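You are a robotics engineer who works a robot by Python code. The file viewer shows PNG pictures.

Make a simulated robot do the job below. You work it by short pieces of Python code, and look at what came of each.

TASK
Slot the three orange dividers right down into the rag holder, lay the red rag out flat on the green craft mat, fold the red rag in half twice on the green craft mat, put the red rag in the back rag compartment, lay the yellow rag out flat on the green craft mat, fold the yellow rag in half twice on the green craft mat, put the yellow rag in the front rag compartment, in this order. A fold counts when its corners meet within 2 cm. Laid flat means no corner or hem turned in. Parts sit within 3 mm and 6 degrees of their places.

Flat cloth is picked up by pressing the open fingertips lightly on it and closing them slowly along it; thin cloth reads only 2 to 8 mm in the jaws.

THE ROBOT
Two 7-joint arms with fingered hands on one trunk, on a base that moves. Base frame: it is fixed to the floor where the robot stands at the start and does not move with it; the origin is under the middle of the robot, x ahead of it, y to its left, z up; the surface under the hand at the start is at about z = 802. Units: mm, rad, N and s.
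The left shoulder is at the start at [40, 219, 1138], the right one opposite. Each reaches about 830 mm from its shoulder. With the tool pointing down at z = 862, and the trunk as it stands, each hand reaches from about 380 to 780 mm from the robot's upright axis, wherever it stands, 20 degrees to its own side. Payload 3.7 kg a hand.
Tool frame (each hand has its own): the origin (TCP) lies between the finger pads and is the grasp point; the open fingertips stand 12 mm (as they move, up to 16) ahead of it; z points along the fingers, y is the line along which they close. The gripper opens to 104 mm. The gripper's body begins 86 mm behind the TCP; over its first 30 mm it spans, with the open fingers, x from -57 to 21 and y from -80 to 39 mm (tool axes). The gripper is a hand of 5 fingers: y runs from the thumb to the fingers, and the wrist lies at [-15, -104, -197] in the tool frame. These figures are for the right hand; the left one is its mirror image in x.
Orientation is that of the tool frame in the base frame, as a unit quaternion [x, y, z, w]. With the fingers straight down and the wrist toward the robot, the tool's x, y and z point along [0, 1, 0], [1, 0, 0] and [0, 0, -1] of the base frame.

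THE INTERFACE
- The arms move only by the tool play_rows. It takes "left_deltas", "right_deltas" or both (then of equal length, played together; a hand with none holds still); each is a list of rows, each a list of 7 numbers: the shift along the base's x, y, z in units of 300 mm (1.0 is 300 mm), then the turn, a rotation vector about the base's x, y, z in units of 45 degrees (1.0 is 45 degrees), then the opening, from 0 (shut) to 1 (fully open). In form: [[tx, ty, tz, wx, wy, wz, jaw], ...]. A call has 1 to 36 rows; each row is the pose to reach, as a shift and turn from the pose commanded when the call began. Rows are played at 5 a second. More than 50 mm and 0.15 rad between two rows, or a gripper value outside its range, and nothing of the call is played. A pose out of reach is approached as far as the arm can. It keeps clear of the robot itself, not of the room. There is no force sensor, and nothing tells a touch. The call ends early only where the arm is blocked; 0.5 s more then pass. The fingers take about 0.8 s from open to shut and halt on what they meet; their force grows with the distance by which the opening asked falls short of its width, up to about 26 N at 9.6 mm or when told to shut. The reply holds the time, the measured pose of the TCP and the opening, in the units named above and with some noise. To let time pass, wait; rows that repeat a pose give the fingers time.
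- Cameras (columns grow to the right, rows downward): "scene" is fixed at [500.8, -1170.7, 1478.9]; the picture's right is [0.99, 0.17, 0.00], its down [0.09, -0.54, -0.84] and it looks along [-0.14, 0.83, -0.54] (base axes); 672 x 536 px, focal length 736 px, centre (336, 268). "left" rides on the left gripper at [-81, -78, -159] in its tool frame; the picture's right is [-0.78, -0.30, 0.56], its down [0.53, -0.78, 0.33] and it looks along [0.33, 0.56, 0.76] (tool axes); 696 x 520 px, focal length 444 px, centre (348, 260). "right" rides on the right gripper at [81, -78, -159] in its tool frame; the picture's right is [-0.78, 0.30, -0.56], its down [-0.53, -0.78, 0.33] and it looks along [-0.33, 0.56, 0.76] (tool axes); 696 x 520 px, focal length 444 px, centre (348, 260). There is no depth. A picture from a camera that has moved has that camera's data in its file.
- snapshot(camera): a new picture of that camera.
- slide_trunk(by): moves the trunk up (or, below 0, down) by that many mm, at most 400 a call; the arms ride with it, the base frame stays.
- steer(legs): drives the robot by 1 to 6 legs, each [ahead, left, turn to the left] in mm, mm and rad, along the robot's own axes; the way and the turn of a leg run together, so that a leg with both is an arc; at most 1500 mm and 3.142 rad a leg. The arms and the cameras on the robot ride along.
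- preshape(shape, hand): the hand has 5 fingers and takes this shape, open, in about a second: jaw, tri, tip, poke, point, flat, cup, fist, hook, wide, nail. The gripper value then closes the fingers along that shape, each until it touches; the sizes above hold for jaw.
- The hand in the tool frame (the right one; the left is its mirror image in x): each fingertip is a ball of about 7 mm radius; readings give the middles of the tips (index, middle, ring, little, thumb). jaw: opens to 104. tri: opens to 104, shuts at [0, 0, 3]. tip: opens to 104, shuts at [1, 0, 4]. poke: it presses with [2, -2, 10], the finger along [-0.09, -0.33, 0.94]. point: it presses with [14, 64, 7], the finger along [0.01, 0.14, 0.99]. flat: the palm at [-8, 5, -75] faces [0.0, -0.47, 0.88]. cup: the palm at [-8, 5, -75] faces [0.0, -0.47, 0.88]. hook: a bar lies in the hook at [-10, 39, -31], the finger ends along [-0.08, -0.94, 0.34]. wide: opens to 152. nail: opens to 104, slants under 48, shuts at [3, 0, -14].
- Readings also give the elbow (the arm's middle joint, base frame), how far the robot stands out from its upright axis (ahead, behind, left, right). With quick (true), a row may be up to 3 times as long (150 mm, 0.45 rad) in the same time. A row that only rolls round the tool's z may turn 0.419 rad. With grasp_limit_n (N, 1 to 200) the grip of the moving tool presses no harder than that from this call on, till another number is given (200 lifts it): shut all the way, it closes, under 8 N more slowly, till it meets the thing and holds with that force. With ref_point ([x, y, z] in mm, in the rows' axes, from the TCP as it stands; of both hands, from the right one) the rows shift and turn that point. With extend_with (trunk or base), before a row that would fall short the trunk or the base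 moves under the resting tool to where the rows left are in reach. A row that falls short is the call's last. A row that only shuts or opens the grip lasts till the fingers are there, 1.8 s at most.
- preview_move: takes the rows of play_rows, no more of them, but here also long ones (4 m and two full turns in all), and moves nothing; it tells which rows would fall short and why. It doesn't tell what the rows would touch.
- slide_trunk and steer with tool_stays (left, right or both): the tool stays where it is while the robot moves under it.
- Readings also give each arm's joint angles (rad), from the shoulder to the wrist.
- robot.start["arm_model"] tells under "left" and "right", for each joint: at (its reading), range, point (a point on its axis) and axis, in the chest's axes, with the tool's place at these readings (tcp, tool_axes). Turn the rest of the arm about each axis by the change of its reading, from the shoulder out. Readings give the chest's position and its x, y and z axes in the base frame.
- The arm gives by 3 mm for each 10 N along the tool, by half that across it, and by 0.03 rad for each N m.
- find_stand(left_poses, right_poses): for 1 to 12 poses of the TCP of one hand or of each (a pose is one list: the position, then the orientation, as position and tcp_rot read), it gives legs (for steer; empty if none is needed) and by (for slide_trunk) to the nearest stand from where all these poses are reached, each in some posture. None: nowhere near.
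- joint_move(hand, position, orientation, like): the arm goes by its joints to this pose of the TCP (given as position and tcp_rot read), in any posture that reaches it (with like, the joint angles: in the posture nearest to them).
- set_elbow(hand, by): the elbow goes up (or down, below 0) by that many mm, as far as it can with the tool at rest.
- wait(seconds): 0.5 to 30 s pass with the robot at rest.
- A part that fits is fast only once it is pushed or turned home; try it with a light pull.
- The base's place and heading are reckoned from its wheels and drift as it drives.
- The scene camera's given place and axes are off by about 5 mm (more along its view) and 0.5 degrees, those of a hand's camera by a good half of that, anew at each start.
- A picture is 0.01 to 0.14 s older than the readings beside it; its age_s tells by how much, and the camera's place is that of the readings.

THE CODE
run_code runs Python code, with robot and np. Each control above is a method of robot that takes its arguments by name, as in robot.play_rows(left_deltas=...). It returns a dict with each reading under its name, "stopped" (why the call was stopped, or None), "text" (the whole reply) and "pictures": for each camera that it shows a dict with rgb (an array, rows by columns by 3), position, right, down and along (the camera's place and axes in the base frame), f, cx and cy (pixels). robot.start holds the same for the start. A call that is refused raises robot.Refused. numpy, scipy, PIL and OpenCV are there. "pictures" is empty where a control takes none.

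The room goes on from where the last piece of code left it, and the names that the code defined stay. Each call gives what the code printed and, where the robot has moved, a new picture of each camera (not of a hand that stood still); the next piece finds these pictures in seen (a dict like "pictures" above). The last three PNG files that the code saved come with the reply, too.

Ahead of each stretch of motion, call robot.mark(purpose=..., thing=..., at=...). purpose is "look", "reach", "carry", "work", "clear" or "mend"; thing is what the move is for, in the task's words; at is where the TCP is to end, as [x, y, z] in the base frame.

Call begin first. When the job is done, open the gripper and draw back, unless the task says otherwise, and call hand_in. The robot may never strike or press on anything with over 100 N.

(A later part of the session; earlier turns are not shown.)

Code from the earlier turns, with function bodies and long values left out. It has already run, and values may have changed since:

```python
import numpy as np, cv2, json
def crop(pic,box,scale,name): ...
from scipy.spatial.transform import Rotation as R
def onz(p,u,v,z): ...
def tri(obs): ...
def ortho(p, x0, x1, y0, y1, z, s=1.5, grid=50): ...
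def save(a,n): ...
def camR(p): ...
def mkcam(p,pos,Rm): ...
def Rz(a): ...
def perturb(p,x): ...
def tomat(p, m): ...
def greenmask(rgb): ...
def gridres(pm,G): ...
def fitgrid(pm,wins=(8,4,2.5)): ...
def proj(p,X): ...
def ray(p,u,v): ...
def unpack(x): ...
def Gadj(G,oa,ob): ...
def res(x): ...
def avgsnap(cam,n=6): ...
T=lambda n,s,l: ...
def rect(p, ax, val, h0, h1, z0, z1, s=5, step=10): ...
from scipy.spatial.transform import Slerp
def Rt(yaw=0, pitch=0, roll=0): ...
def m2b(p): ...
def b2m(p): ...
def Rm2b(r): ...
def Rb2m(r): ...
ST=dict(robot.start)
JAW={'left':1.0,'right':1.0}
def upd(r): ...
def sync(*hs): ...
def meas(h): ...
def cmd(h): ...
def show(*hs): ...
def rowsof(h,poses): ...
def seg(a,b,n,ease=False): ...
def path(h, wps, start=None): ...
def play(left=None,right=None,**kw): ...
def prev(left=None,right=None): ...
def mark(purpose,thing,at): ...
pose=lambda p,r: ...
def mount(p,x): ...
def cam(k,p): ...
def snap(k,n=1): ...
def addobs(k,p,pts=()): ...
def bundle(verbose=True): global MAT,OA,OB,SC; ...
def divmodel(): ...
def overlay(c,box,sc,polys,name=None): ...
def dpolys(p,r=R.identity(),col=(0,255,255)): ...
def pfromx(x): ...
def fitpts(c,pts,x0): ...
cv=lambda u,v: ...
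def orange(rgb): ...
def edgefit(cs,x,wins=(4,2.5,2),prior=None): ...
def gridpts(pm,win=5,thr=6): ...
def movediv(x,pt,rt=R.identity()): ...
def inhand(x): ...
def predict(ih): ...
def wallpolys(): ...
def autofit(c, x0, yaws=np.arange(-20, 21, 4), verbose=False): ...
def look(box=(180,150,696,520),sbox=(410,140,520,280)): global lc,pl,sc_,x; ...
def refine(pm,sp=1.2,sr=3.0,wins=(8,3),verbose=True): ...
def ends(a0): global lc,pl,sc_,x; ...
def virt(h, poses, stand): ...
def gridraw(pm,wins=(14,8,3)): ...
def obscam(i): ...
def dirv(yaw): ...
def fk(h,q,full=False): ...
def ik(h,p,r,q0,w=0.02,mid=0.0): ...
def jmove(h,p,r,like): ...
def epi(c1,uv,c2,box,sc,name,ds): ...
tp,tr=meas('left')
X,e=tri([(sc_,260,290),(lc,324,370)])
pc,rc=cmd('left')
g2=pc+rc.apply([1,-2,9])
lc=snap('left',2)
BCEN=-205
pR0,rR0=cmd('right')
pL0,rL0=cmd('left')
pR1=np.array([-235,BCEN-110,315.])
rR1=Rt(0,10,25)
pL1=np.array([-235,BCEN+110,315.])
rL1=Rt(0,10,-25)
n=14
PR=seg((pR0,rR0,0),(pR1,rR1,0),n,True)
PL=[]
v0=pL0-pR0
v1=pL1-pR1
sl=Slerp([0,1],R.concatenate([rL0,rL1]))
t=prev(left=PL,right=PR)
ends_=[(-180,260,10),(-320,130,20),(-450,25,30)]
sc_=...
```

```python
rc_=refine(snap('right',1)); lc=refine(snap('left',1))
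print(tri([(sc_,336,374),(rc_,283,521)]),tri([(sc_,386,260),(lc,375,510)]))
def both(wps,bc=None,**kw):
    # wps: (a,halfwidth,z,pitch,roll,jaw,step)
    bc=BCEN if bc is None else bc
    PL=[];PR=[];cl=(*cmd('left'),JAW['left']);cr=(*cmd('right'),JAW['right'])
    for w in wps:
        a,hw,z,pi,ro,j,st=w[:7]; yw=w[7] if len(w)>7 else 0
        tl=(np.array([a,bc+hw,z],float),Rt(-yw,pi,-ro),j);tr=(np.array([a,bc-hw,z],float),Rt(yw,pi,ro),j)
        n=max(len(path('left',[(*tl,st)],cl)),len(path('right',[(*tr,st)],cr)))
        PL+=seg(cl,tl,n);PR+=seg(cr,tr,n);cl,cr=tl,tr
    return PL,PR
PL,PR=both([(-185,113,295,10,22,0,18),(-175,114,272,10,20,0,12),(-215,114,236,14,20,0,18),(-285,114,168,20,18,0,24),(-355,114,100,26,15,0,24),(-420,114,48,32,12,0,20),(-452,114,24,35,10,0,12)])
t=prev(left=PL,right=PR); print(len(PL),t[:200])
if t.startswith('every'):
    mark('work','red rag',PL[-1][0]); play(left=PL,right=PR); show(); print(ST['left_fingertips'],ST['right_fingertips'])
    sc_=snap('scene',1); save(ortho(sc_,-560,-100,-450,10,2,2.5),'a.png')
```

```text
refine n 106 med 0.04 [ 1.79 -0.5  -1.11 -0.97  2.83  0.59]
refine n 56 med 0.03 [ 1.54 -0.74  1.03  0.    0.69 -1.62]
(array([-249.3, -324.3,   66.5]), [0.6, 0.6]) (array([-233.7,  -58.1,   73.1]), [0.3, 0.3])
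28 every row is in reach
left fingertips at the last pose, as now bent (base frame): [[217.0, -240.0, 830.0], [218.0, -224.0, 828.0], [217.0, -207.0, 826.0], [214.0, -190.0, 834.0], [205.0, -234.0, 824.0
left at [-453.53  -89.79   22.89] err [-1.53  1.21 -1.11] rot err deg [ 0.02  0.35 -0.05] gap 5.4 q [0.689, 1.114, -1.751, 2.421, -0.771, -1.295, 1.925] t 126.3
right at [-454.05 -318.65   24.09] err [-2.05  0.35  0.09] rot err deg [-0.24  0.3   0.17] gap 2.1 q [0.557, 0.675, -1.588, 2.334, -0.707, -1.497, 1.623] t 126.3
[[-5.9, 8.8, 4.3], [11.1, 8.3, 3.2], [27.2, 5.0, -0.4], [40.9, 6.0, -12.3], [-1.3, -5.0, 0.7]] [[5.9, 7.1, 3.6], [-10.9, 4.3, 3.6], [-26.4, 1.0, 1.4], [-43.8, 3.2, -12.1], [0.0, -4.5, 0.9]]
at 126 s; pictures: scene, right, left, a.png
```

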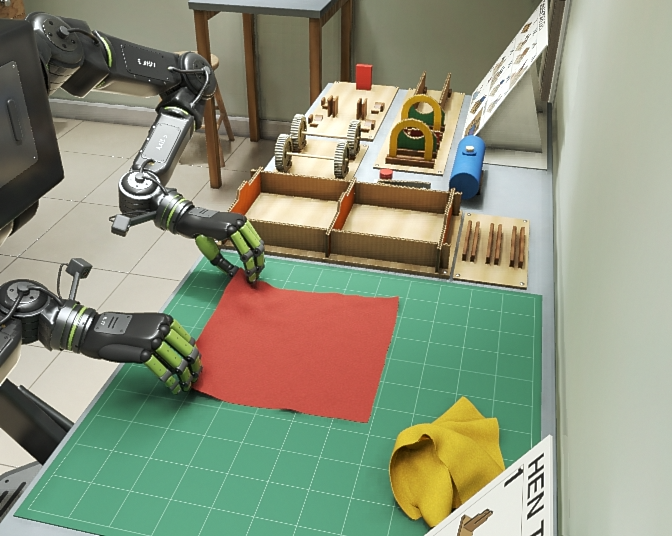

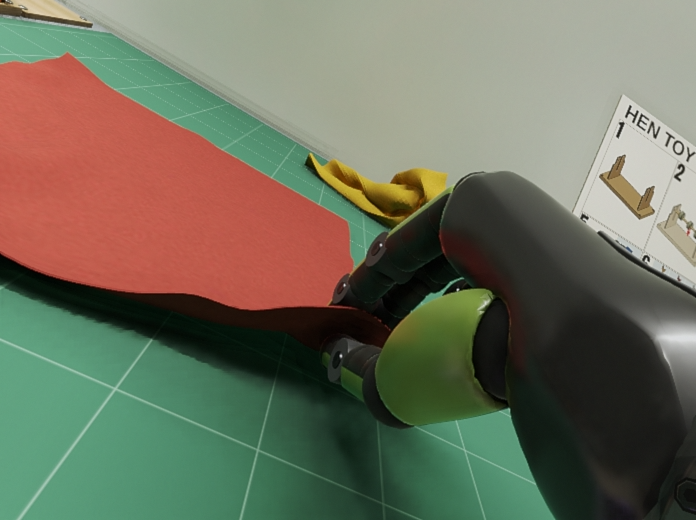

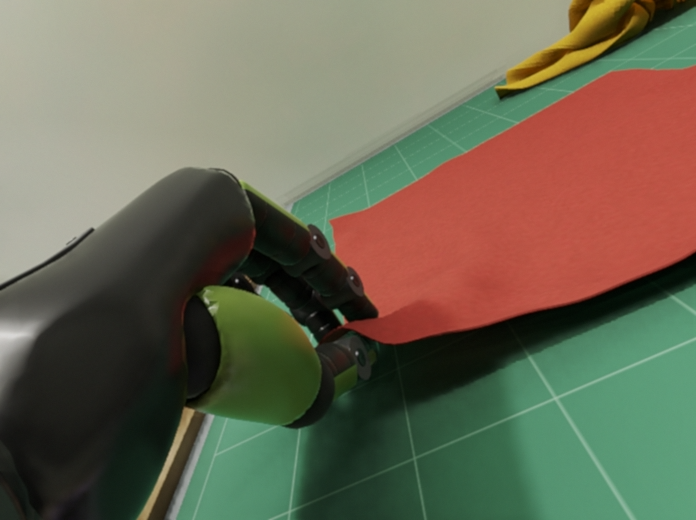

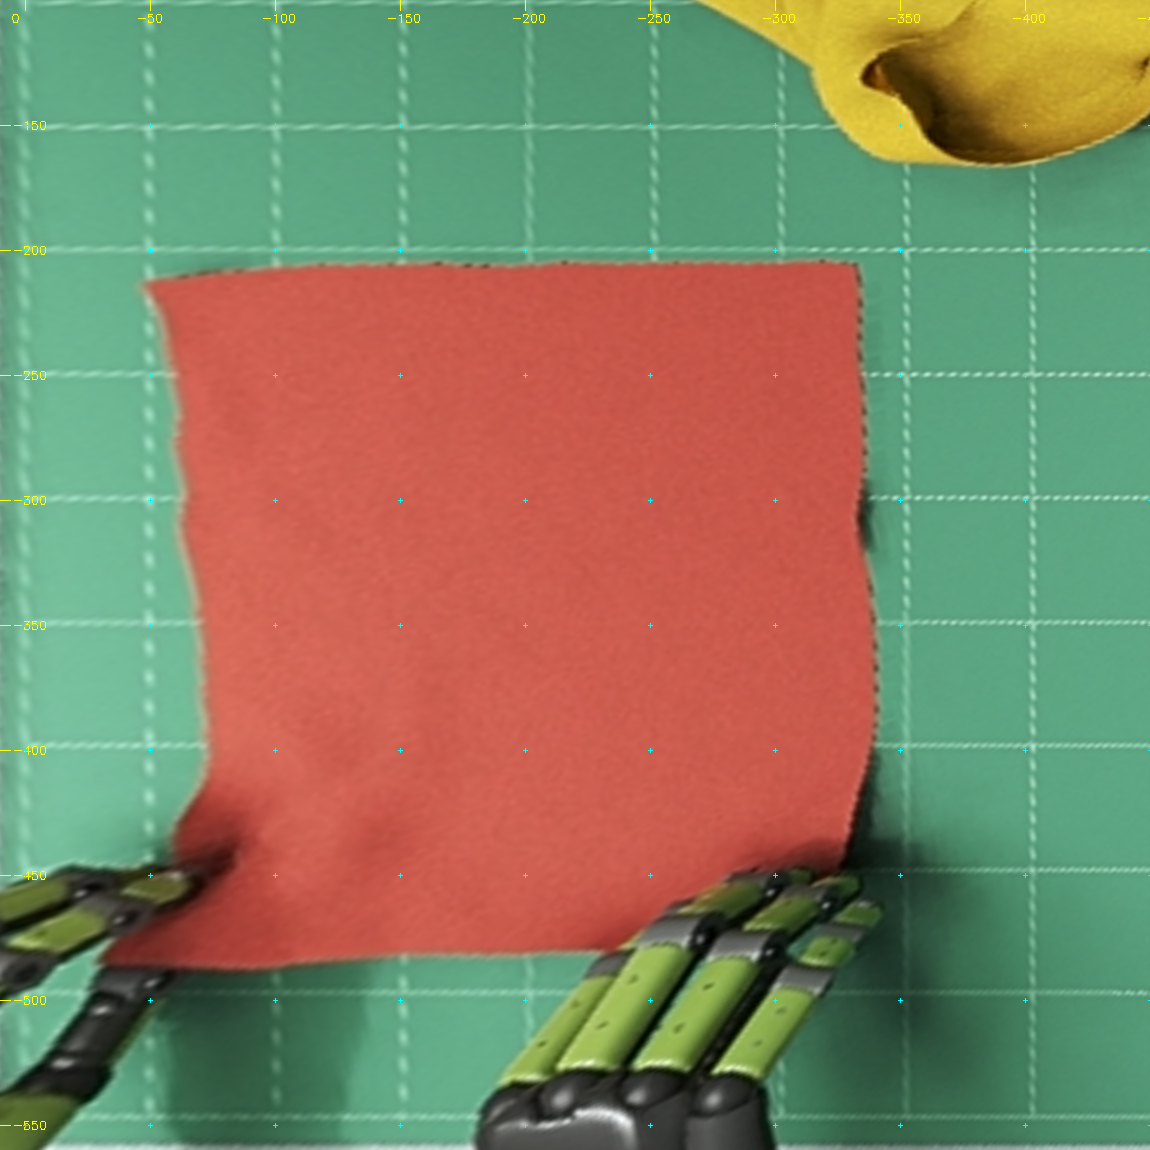

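```python
PL,PR=both([(-454,115,23,34,9,0.12,10),(-456,116,23,32,8,0.24,10),(-488,120,25,22,5,0.28,11),(-490,120,52,8,2,0.3,14)])
t=prev(left=PL,right=PR); print(len(PL),t[:300])
if t.startswith('every'):
    mark('clear','red rag',PL[-1][0]); play(left=PL,right=PR); upd(robot.wait(seconds=0.8)); show()
    sc_=snap('scene',2); lc=refine(snap('left',2)); rc_=refine(snap('right',2))
    save(ortho(sc_,-560,-150,-400,10,2,2.5),'a.png'); save(np.hstack([ortho(lc,-520,-360,-180,-20,2,4,20),ortho(rc_,-520,-360,-390,-230,2,4,20)]),'b.png')
```

```text
7 left hand would fall short: row 4, 5, 6, 7 (row 4: joint 4 at its end (1 is at the shoulder); short by 8.0 mm and 0.035 rad; the last pose is in reach with the trunk moved by -300.0 mm; with extend_with the robot looks for a place from which the rows are in reach)
left fingertips at the last pose, a
at 126 s; pictures: scene
```

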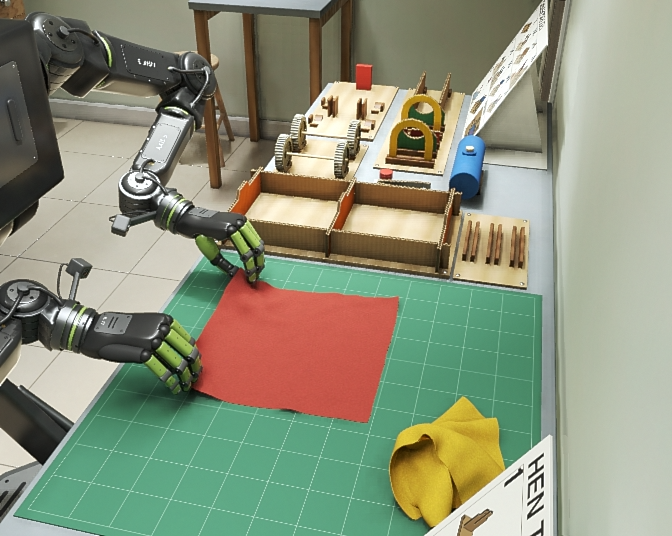

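```python
PL,PR=both([(-454,115,24,30,8,0.14,10),(-458,116,25,16,5,0.4,10),(-461,117,27,2,0,0.66,10),(-460,117,45,2,0,0.66,18)])
t=prev(left=PL,right=PR); print(len(PL),t[:300])
if t.startswith('every'):
    mark('clear','red rag',PL[-1][0]); play(left=PL,right=PR); upd(robot.wait(seconds=1.0)); show()
    sc_=snap('scene',2); lc=refine(snap('left',2)); rc_=refine(snap('right',2))
    save(ortho(sc_,-560,-150,-400,10,2,2.5),'a.png'); save(np.hstack([ortho(lc,-520,-360,-180,-20,2,4,20),ortho(rc_,-520,-360,-390,-230,2,4,20)]),'b.png')
```

```text
7 every row is in reach
left fingertips at the last pose, as now bent (base frame): [[209.0, -236.0, 845.0], [209.0, -219.0, 845.0], [207.0, -203.0, 848.0], [209.0, -188.0, 860.0], [195.0, -230.0, 847.0]]
right fingertips at the last pose, as now bent (base frame): [[191.0, -459.0, 845.0], [188.0, -47
left at [-460.37  -86.69   44.89] err [-0.37  1.31 -0.11] rot err deg [-0.02  0.3  -0.07] gap 70.0 q [1.065, 1.016, -1.52, 2.503, 0.433, -1.513, 1.517] t 129.2
right at [-461.15 -321.68   43.79] err [-1.15  0.32 -1.21] rot err deg [0.07 0.22 0.02] gap 70.1 q [0.744, 0.485, -1.22, 2.36, 0.239, -1.902, 1.328] t 129.2
refine n 122 med 0.07 [ 0.61 -1.1   1.18  0.06  0.22  1.27]
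refine n 128 med 0.08 [ 1.54  0.15 -1.71  0.12  0.05 -0.82]
at 129 s; pictures: scene, right, left, a.png, b.png
```

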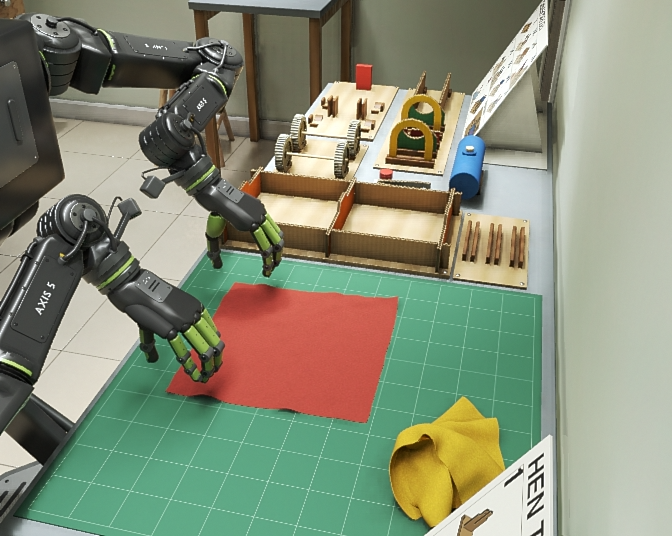

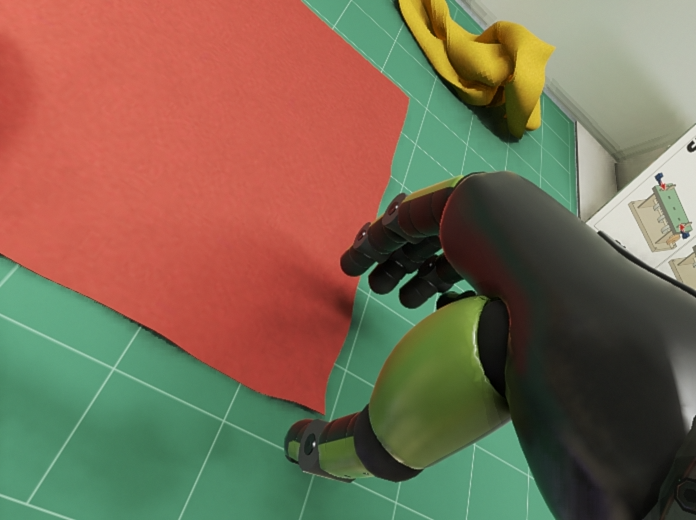

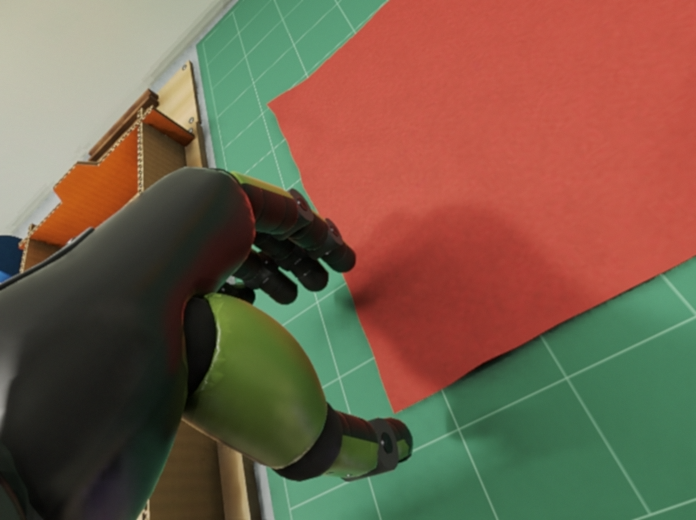

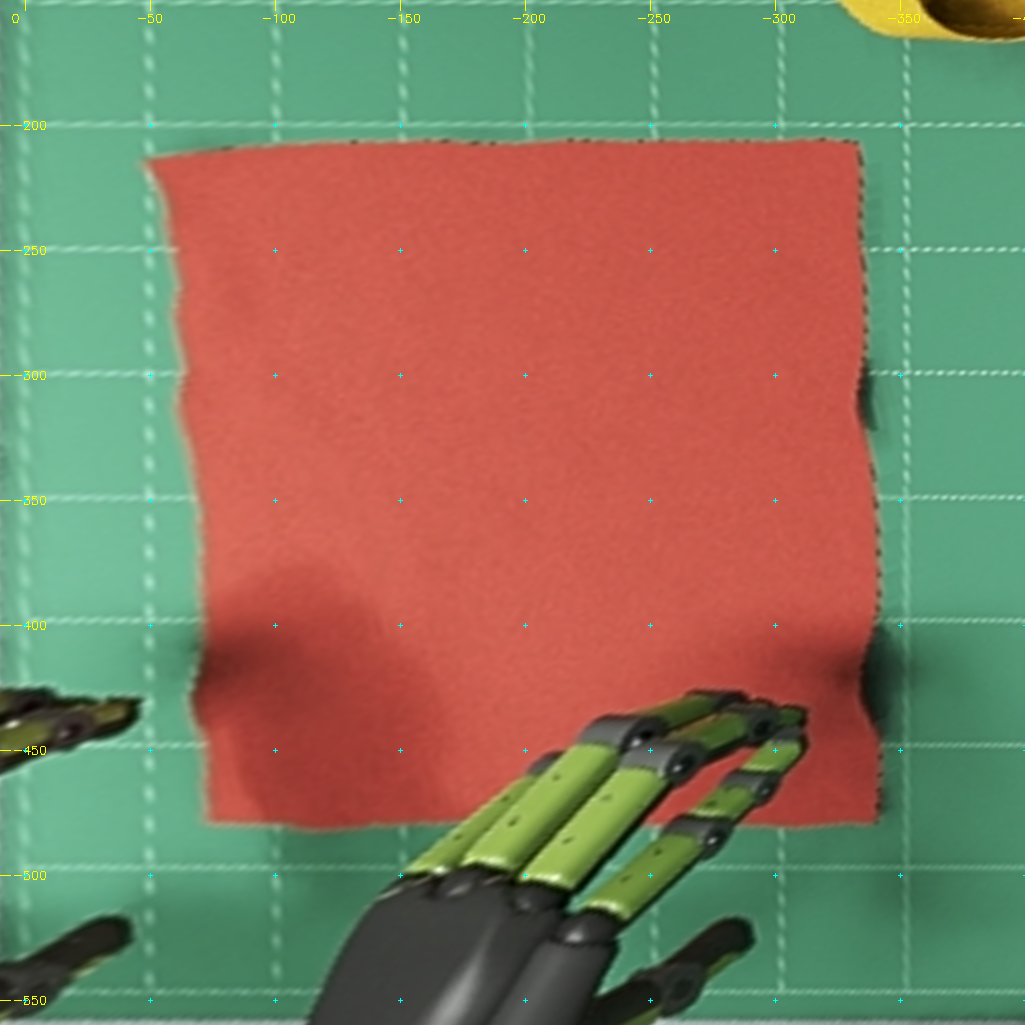

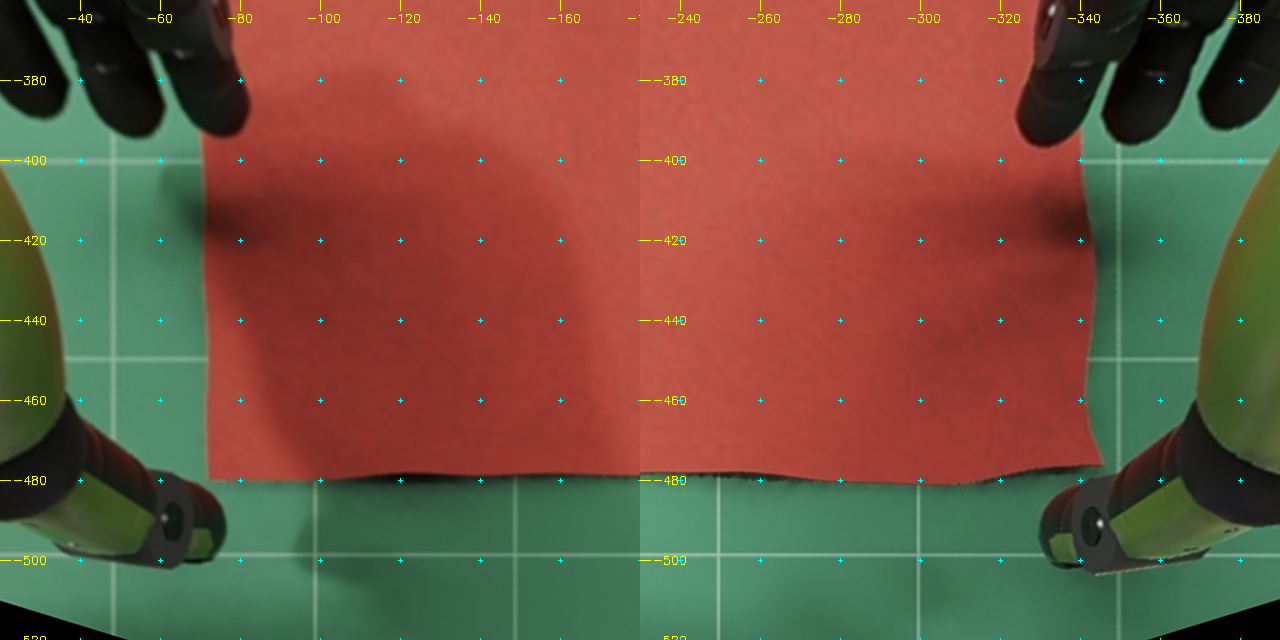

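```python
BCEN=-207.5
PL,PR=both([(-452,116.5,24,1.5,0,0.3,11),(-452,116.5,14,1.5,0,0.3,6),(-452,116.5,9.5,1.5,0,0.3,3)])
mark('reach','red rag',PL[-1][0]); play(left=PL,right=PR); show(); print(ST['left_fingertips'],ST['right_fingertips'])
play(left=path('left',[(None,None,0.0,10,6)]),right=path('right',[(None,None,0.0,10,6)]),grasp_limit_n=9)
show(); print(ST['left_fingertips'],ST['right_fingertips'])
lc=snap('left',1); rc_=snap('right',1); sc_=snap('scene',1)
save(np.hstack([overlay(lc,(280,240,480,440),3.5,[]),overlay(rc_,(216,240,416,440),3.5,[])]),'a.png')
```

```text
left at [-454.03  -91.13   11.39] err [-2.03 -0.13  1.89] rot err deg [-0.04  0.44 -0.07] gap 31.1 q [0.997, 0.986, -1.552, 2.417, 0.351, -1.445, 1.518] t 131.0
right at [-453.42 -325.83   11.49] err [-1.42 -1.83  1.99] rot err deg [0.04 0.37 0.02] gap 28.7 q [0.712, 0.525, -1.265, 2.286, 0.201, -1.782, 1.337] t 131.0
[[-6.1, 22.0, 3.8], [11.0, 23.0, 4.5], [28.2, 22.3, 1.9], [43.1, 26.6, -11.4], [-0.6, -22.9, 3.1]] [[6.6, 18.7, 3.2], [-10.7, 20.6, 3.6], [-27.5, 16.6, -0.7], [-43.6, 19.0, -11.6], [-0.4, -19.1, 2.0]]
left at [-453.55  -90.8    11.59] err [-1.55  0.2   2.09] rot err deg [-0.03  0.12 -0.07] gap 0.3 q [0.997, 0.988, -1.552, 2.417, 0.344, -1.445, 1.52] t 134.2
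right at [-454.05 -324.17   11.09] err [-2.05 -0.17  1.59] rot err deg [-0.03  0.12 -0.07] gap 0.0 q [0.712, 0.524, -1.265, 2.288, 0.201, -1.784, 1.339] t 134.2
[[-6.8, 5.6, 5.1], [10.2, 0.9, 4.1], [28.7, -0.7, 0.9], [43.1, 2.3, -11.8], [-0.5, -4.6, 4.0]] [[6.9, 4.9, 4.9], [-11.4, 2.2, 5.0], [-28.6, -1.0, 1.4], [-43.7, 1.7, -12.3], [0.1, -4.3, 3.7]]
at 134 s; pictures: scene, right, left, a.png
```

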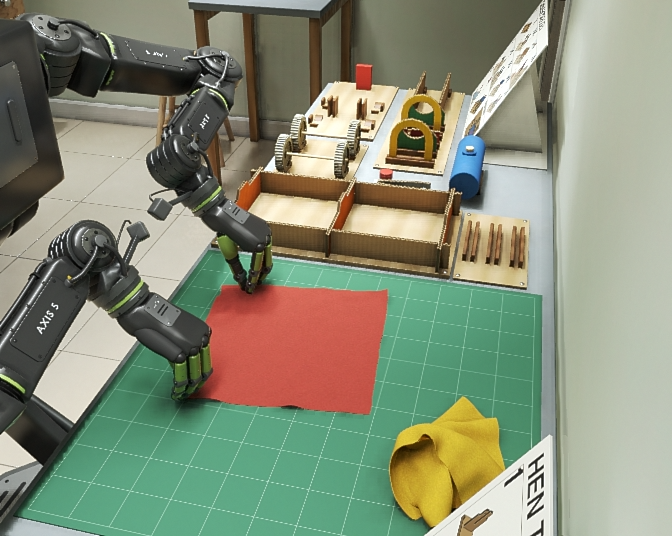

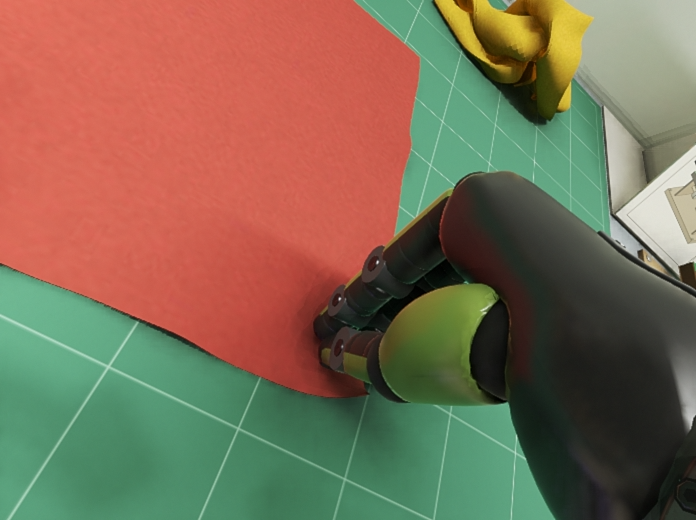

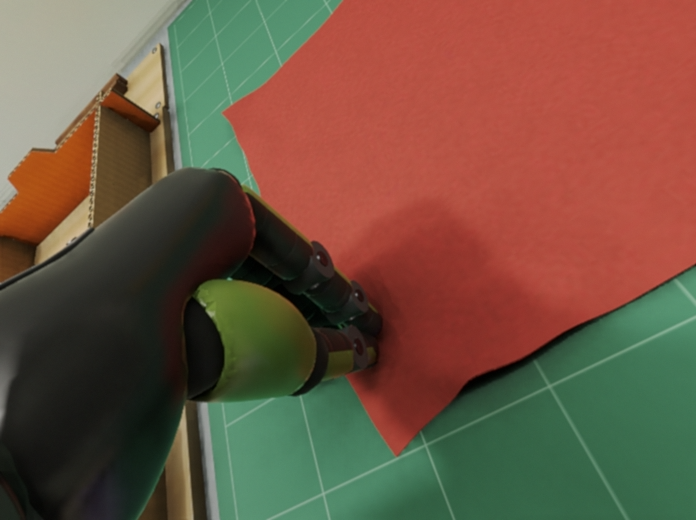

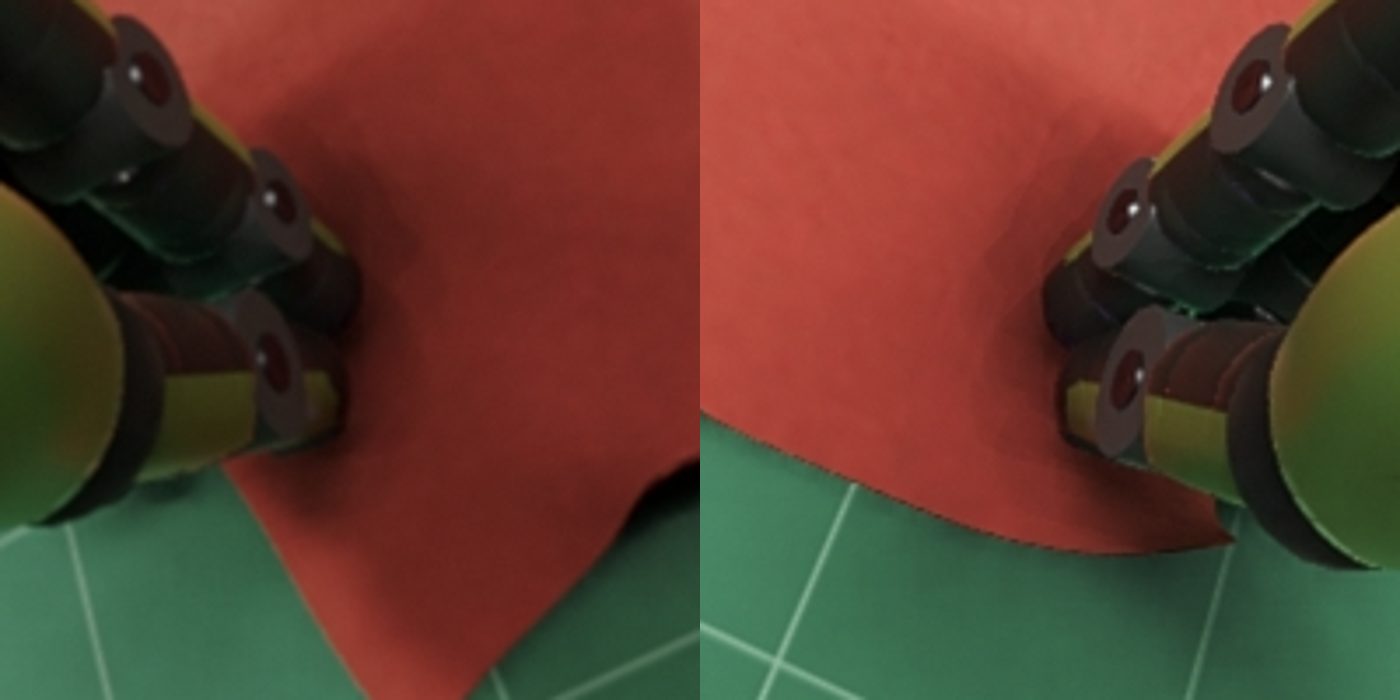

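```python
mark('mend','red rag',cmd('left')[0])
play(left=path('left',[(None,None,0.36,10,3)]),right=path('right',[(None,None,0.36,10,3)]))
show(); print(ST['left_fingertips'],ST['right_fingertips'])
def views(a0=-540,a1=-380,bl=(-180,-20),br=(-390,-230),z=2):
    global sc_,lc,rc_
    sc_=snap('scene',2); lc=refine(snap('left',2),verbose=False); rc_=refine(snap('right',2),verbose=False)
    save(ortho(sc_,-560,-150,-400,10,2,2.2),'a.png'); save(np.hstack([ortho(lc,a0,a1,*bl,z,4,20),ortho(rc_,a0,a1,*br,z,4,20)]),'b.png')
views()
```

```text
left at [-452.16  -90.59   12.09] err [-0.16  0.41  2.59] rot err deg [-0.04  0.44 -0.07] gap 37.9 q [0.998, 0.988, -1.55, 2.416, 0.353, -1.445, 1.518] t 137.2
right at [-452.86 -325.28   11.49] err [-0.86 -1.28  1.99] rot err deg [0.05 0.2  0.1 ] gap 38.1 q [0.714, 0.524, -1.262, 2.286, 0.204, -1.785, 1.337] t 137.2
[[-5.9, 26.1, 4.3], [11.6, 24.8, 4.2], [28.5, 25.9, 1.2], [43.1, 28.8, -12.9], [0.7, -28.4, 1.7]] [[5.6, 25.6, 4.4], [-11.6, 25.8, 4.3], [-28.0, 25.9, 0.5], [-43.4, 27.2, -12.0], [0.1, -29.1, 3.1]]
at 137 s; pictures: scene, right, left, a.png, b.png
```

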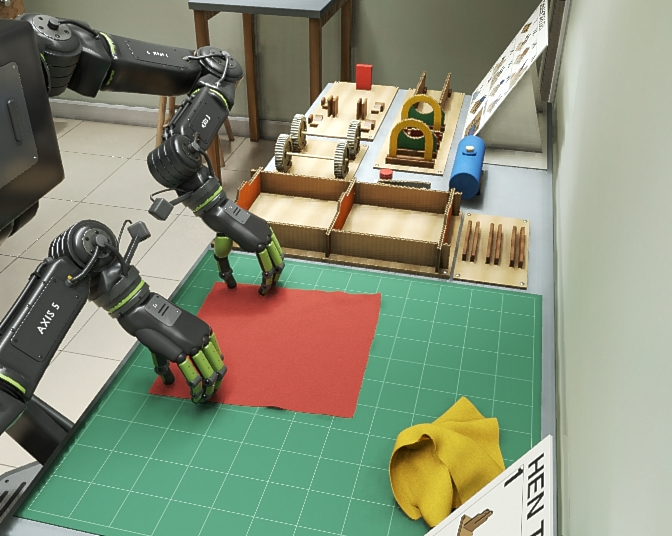

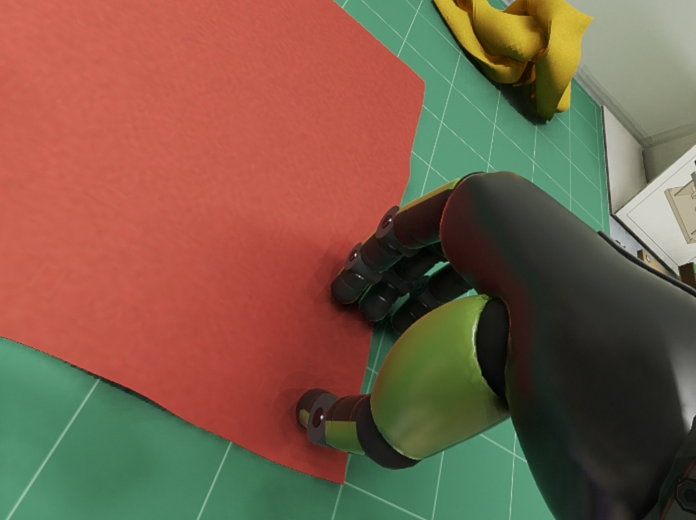

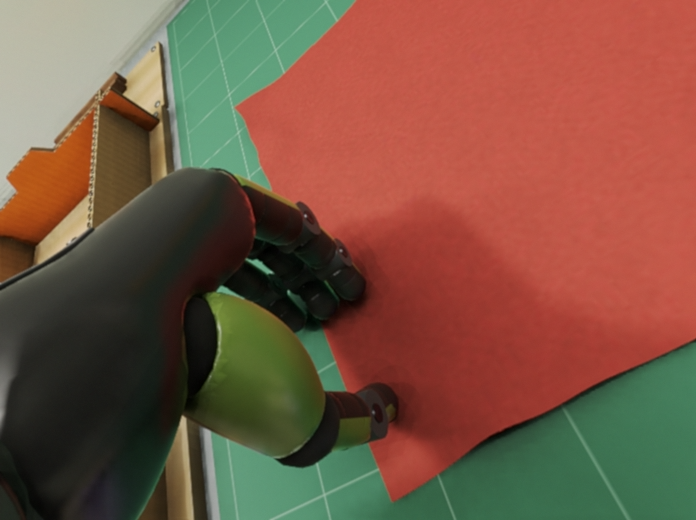

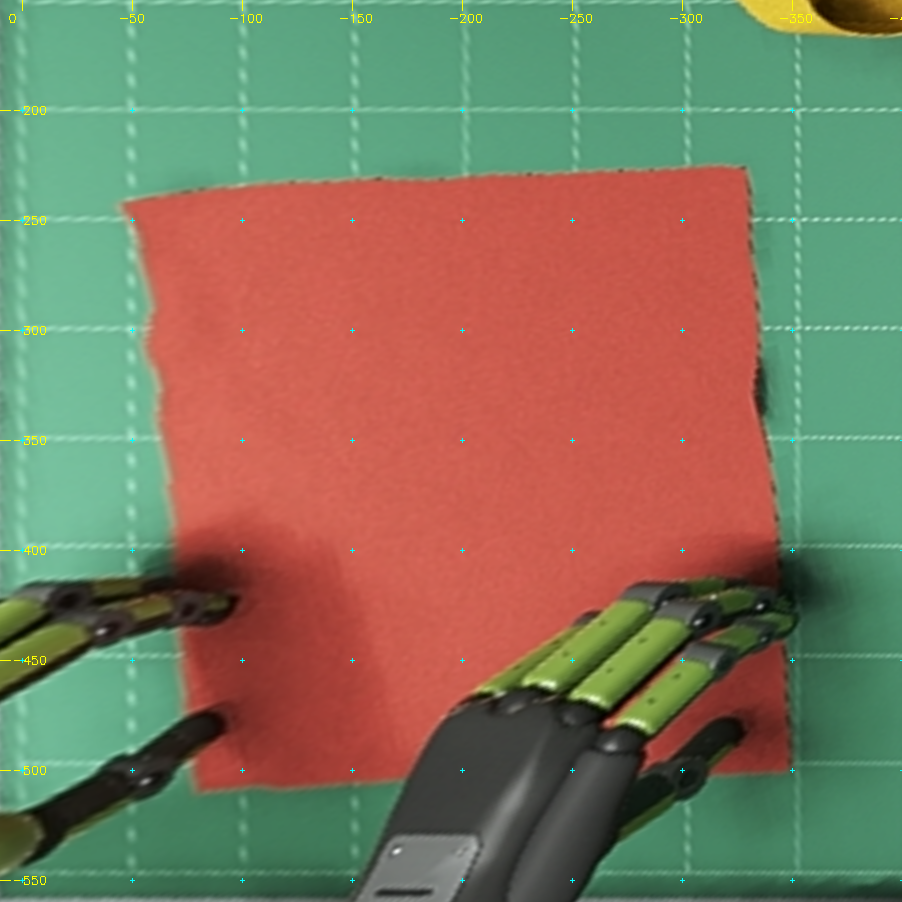

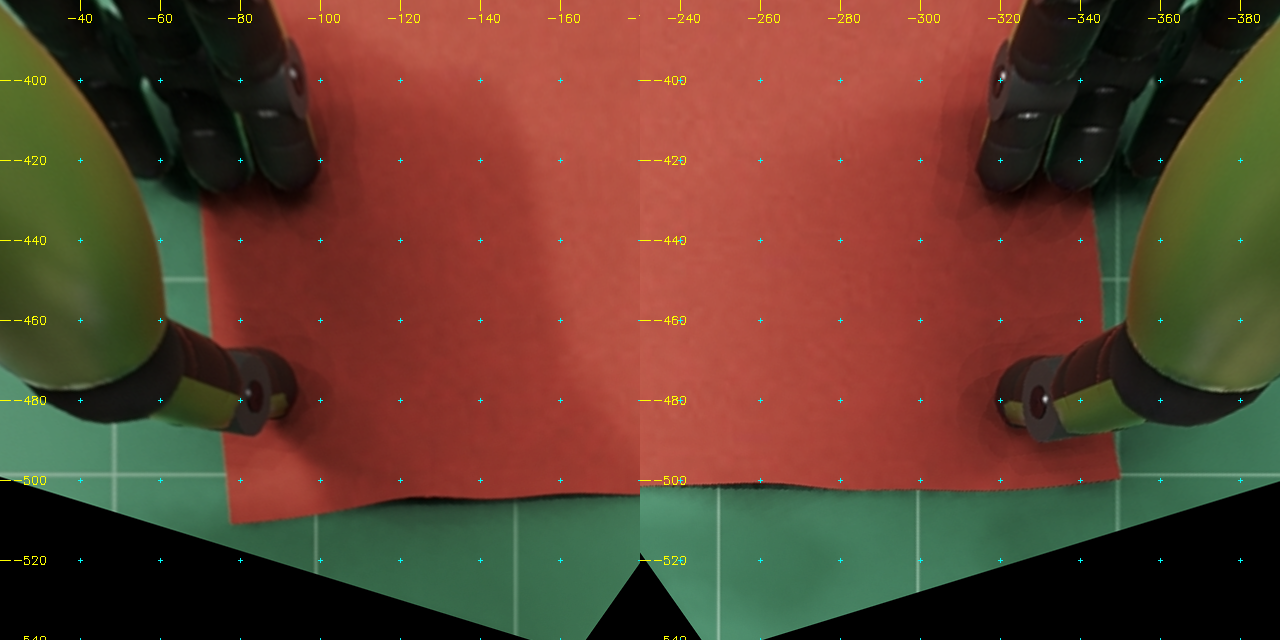

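```python
cL=np.array([-511,-78,0.]); cR=np.array([-500,-350,0.])
yL,yR=-38,42
gL=cL+38*dirv(-40); gR=cR+38*dirv(47)
pL,_=cmd('left'); pR,_=cmd('right')
PL=path('left',[(pL+[0,0,12],None,.35,12),(gL+[0,0,21],Rt(yL,1),.35,10,6),(gL+[0,0,12],None,.35,5),(gL+[0,0,6],None,.35,3)])
PR=path('right',[(pR+[0,0,12],None,.35,12),(gR+[0,0,21],Rt(yR,1),.35,10,6),(gR+[0,0,12],None,.35,5),(gR+[0,0,6],None,.35,3)])
t=prev(left=PL,right=PR); print(len(PL),len(PR),t[:300])
if t.startswith('every'):
    mark('reach','red rag',PL[-1][0]); play(left=PL,right=PR); show(); print(ST['left_fingertips'],ST['right_fingertips']); views()
```

```text
11 11 every row is in reach
left fingertips at the last pose, as now bent (base frame): [[193.0, -264.0, 806.0], [203.0, -251.0, 806.0], [216.0, -239.0, 809.0], [227.0, -229.0, 822.0], [157.0, -224.0, 806.0]]
right fingertips at the last pose, as now bent (base frame): [[186.0, -443.0, 806.0], [197.0, -45
left at [-480.58 -102.22   10.19] err [1.31 0.21 4.19] rot err deg [ 0.23  0.06 -0.02] gap 36.8 q [1.089, 1.18, -1.648, 2.409, 0.559, -0.876, 0.857] t 139.9
right at [-476.41 -324.12   11.09] err [-2.33 -1.91  5.09] rot err deg [-0.27  0.21  0.38] gap 36.1 q [0.803, 0.791, -1.297, 2.323, 0.562, -1.19, 0.726] t 139.9
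[[-6.3, 25.5, 2.8], [11.6, 24.8, 4.2], [28.5, 25.9, 1.2], [43.1, 28.8, -12.9], [0.4, -26.2, 3.6]] [[6.0, 24.5, 3.7], [-10.7, 24.0, 3.5], [-27.9, 25.0, 0.2], [-43.4, 27.2, -12.0], [-0.5, -24.5, 2.9]]
at 140 s; pictures: scene, right, left, a.png, b.png
```

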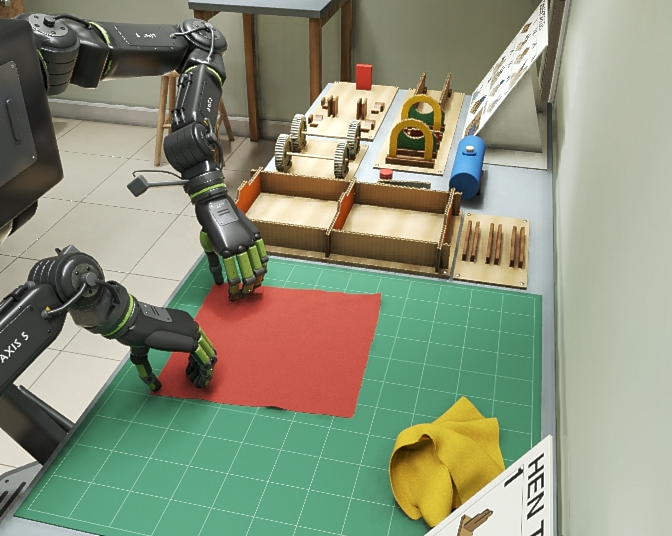

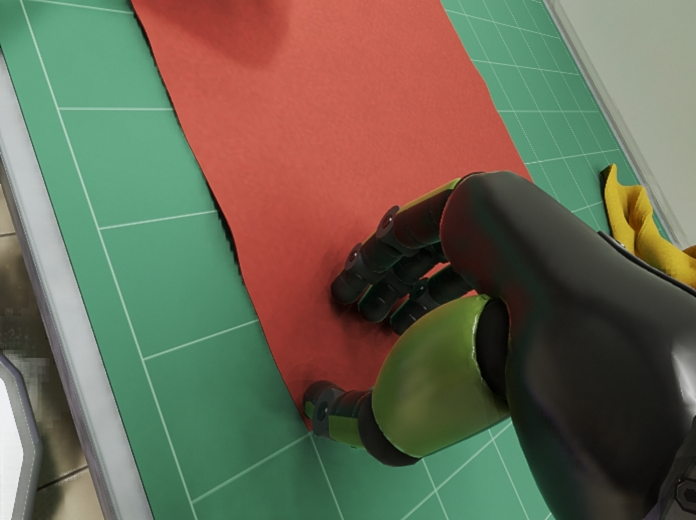

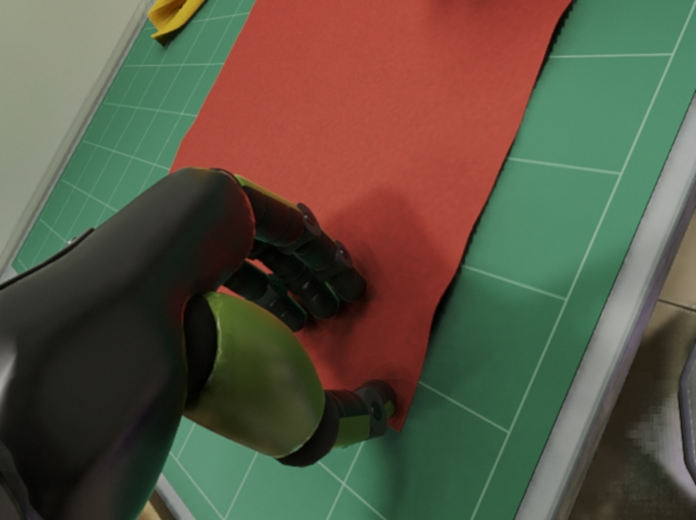

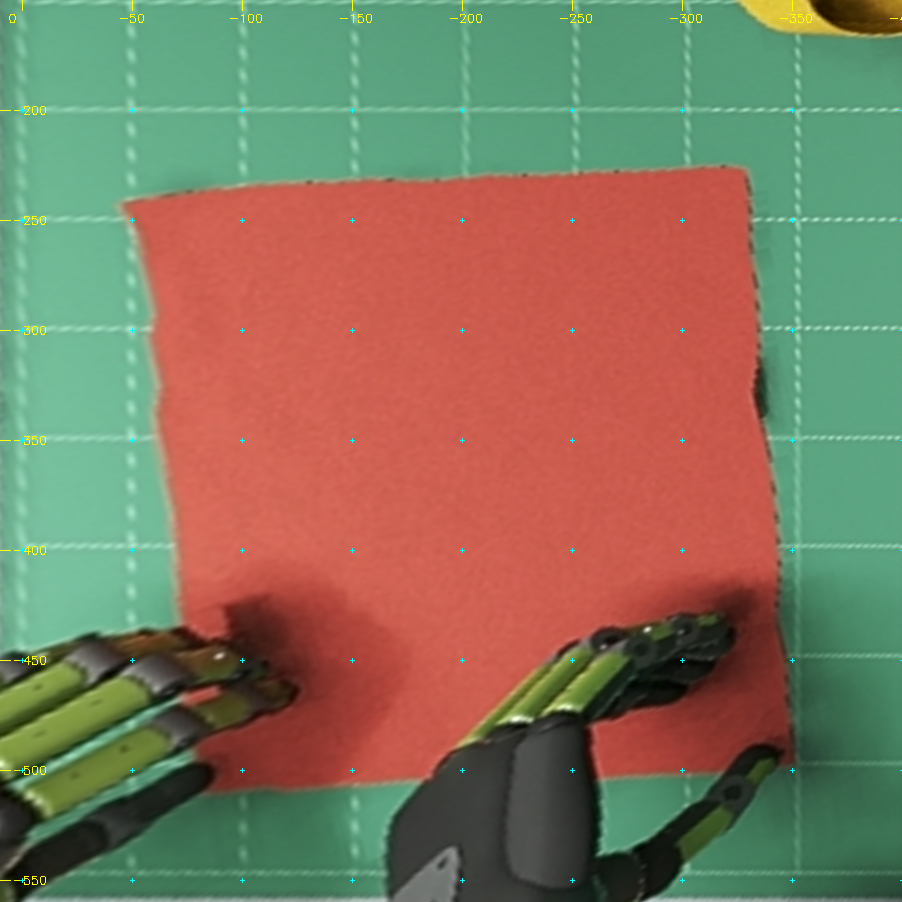

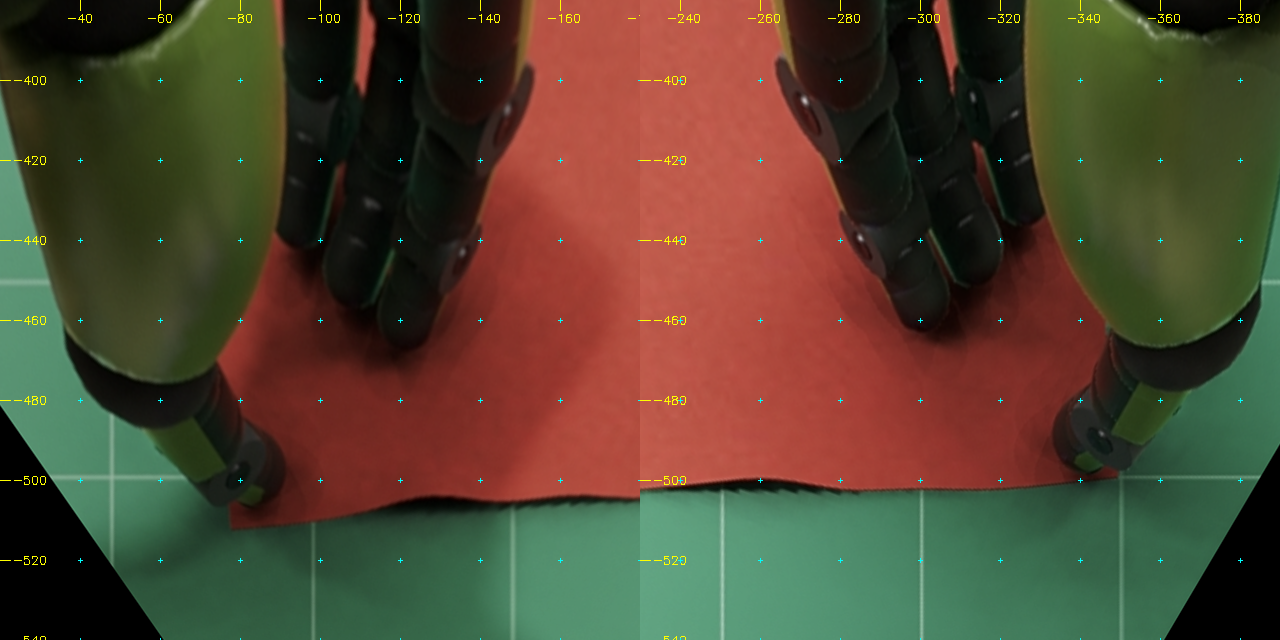

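```python
play(left=path('left',[(None,Rt(yL,2),0.2,10,4)]),right=path('right',[(None,Rt(yR,2),0.2,10,4)]),grasp_limit_n=22)
show(); print(ST['left_fingertips'],ST['right_fingertips']); views()
save(np.hstack([overlay(lc,(280,260,480,460),3.5,[]),overlay(rc_,(216,260,416,460),3.5,[])]),'c.png')
```

```text
left at [-481.67 -102.4     9.49] err [0.22 0.03 3.49] rot err deg [ 0.1  -0.2   0.03] gap 16.0 q [1.066, 1.189, -1.646, 2.412, 0.511, -0.855, 0.878] t 141.2
right at [-474.68 -323.09    9.89] err [-0.6  -0.88  3.89] rot err deg [ 0.23 -0.14  0.53] gap 19.1 q [0.785, 0.805, -1.297, 2.33, 0.532, -1.157, 0.726] t 141.2
[[-6.3, 10.9, 2.1], [11.5, 13.1, 2.0], [27.8, 10.7, 0.9], [41.8, 13.5, -11.7], [-0.5, -5.4, -0.8]] [[5.4, 16.5, 3.9], [-11.4, 16.6, 3.4], [-29.0, 18.2, -0.1], [-42.7, 20.0, -11.3], [0.2, -10.9, 1.4]]
at 141 s; pictures: scene, right, left, a.png, b.png, c.png
```

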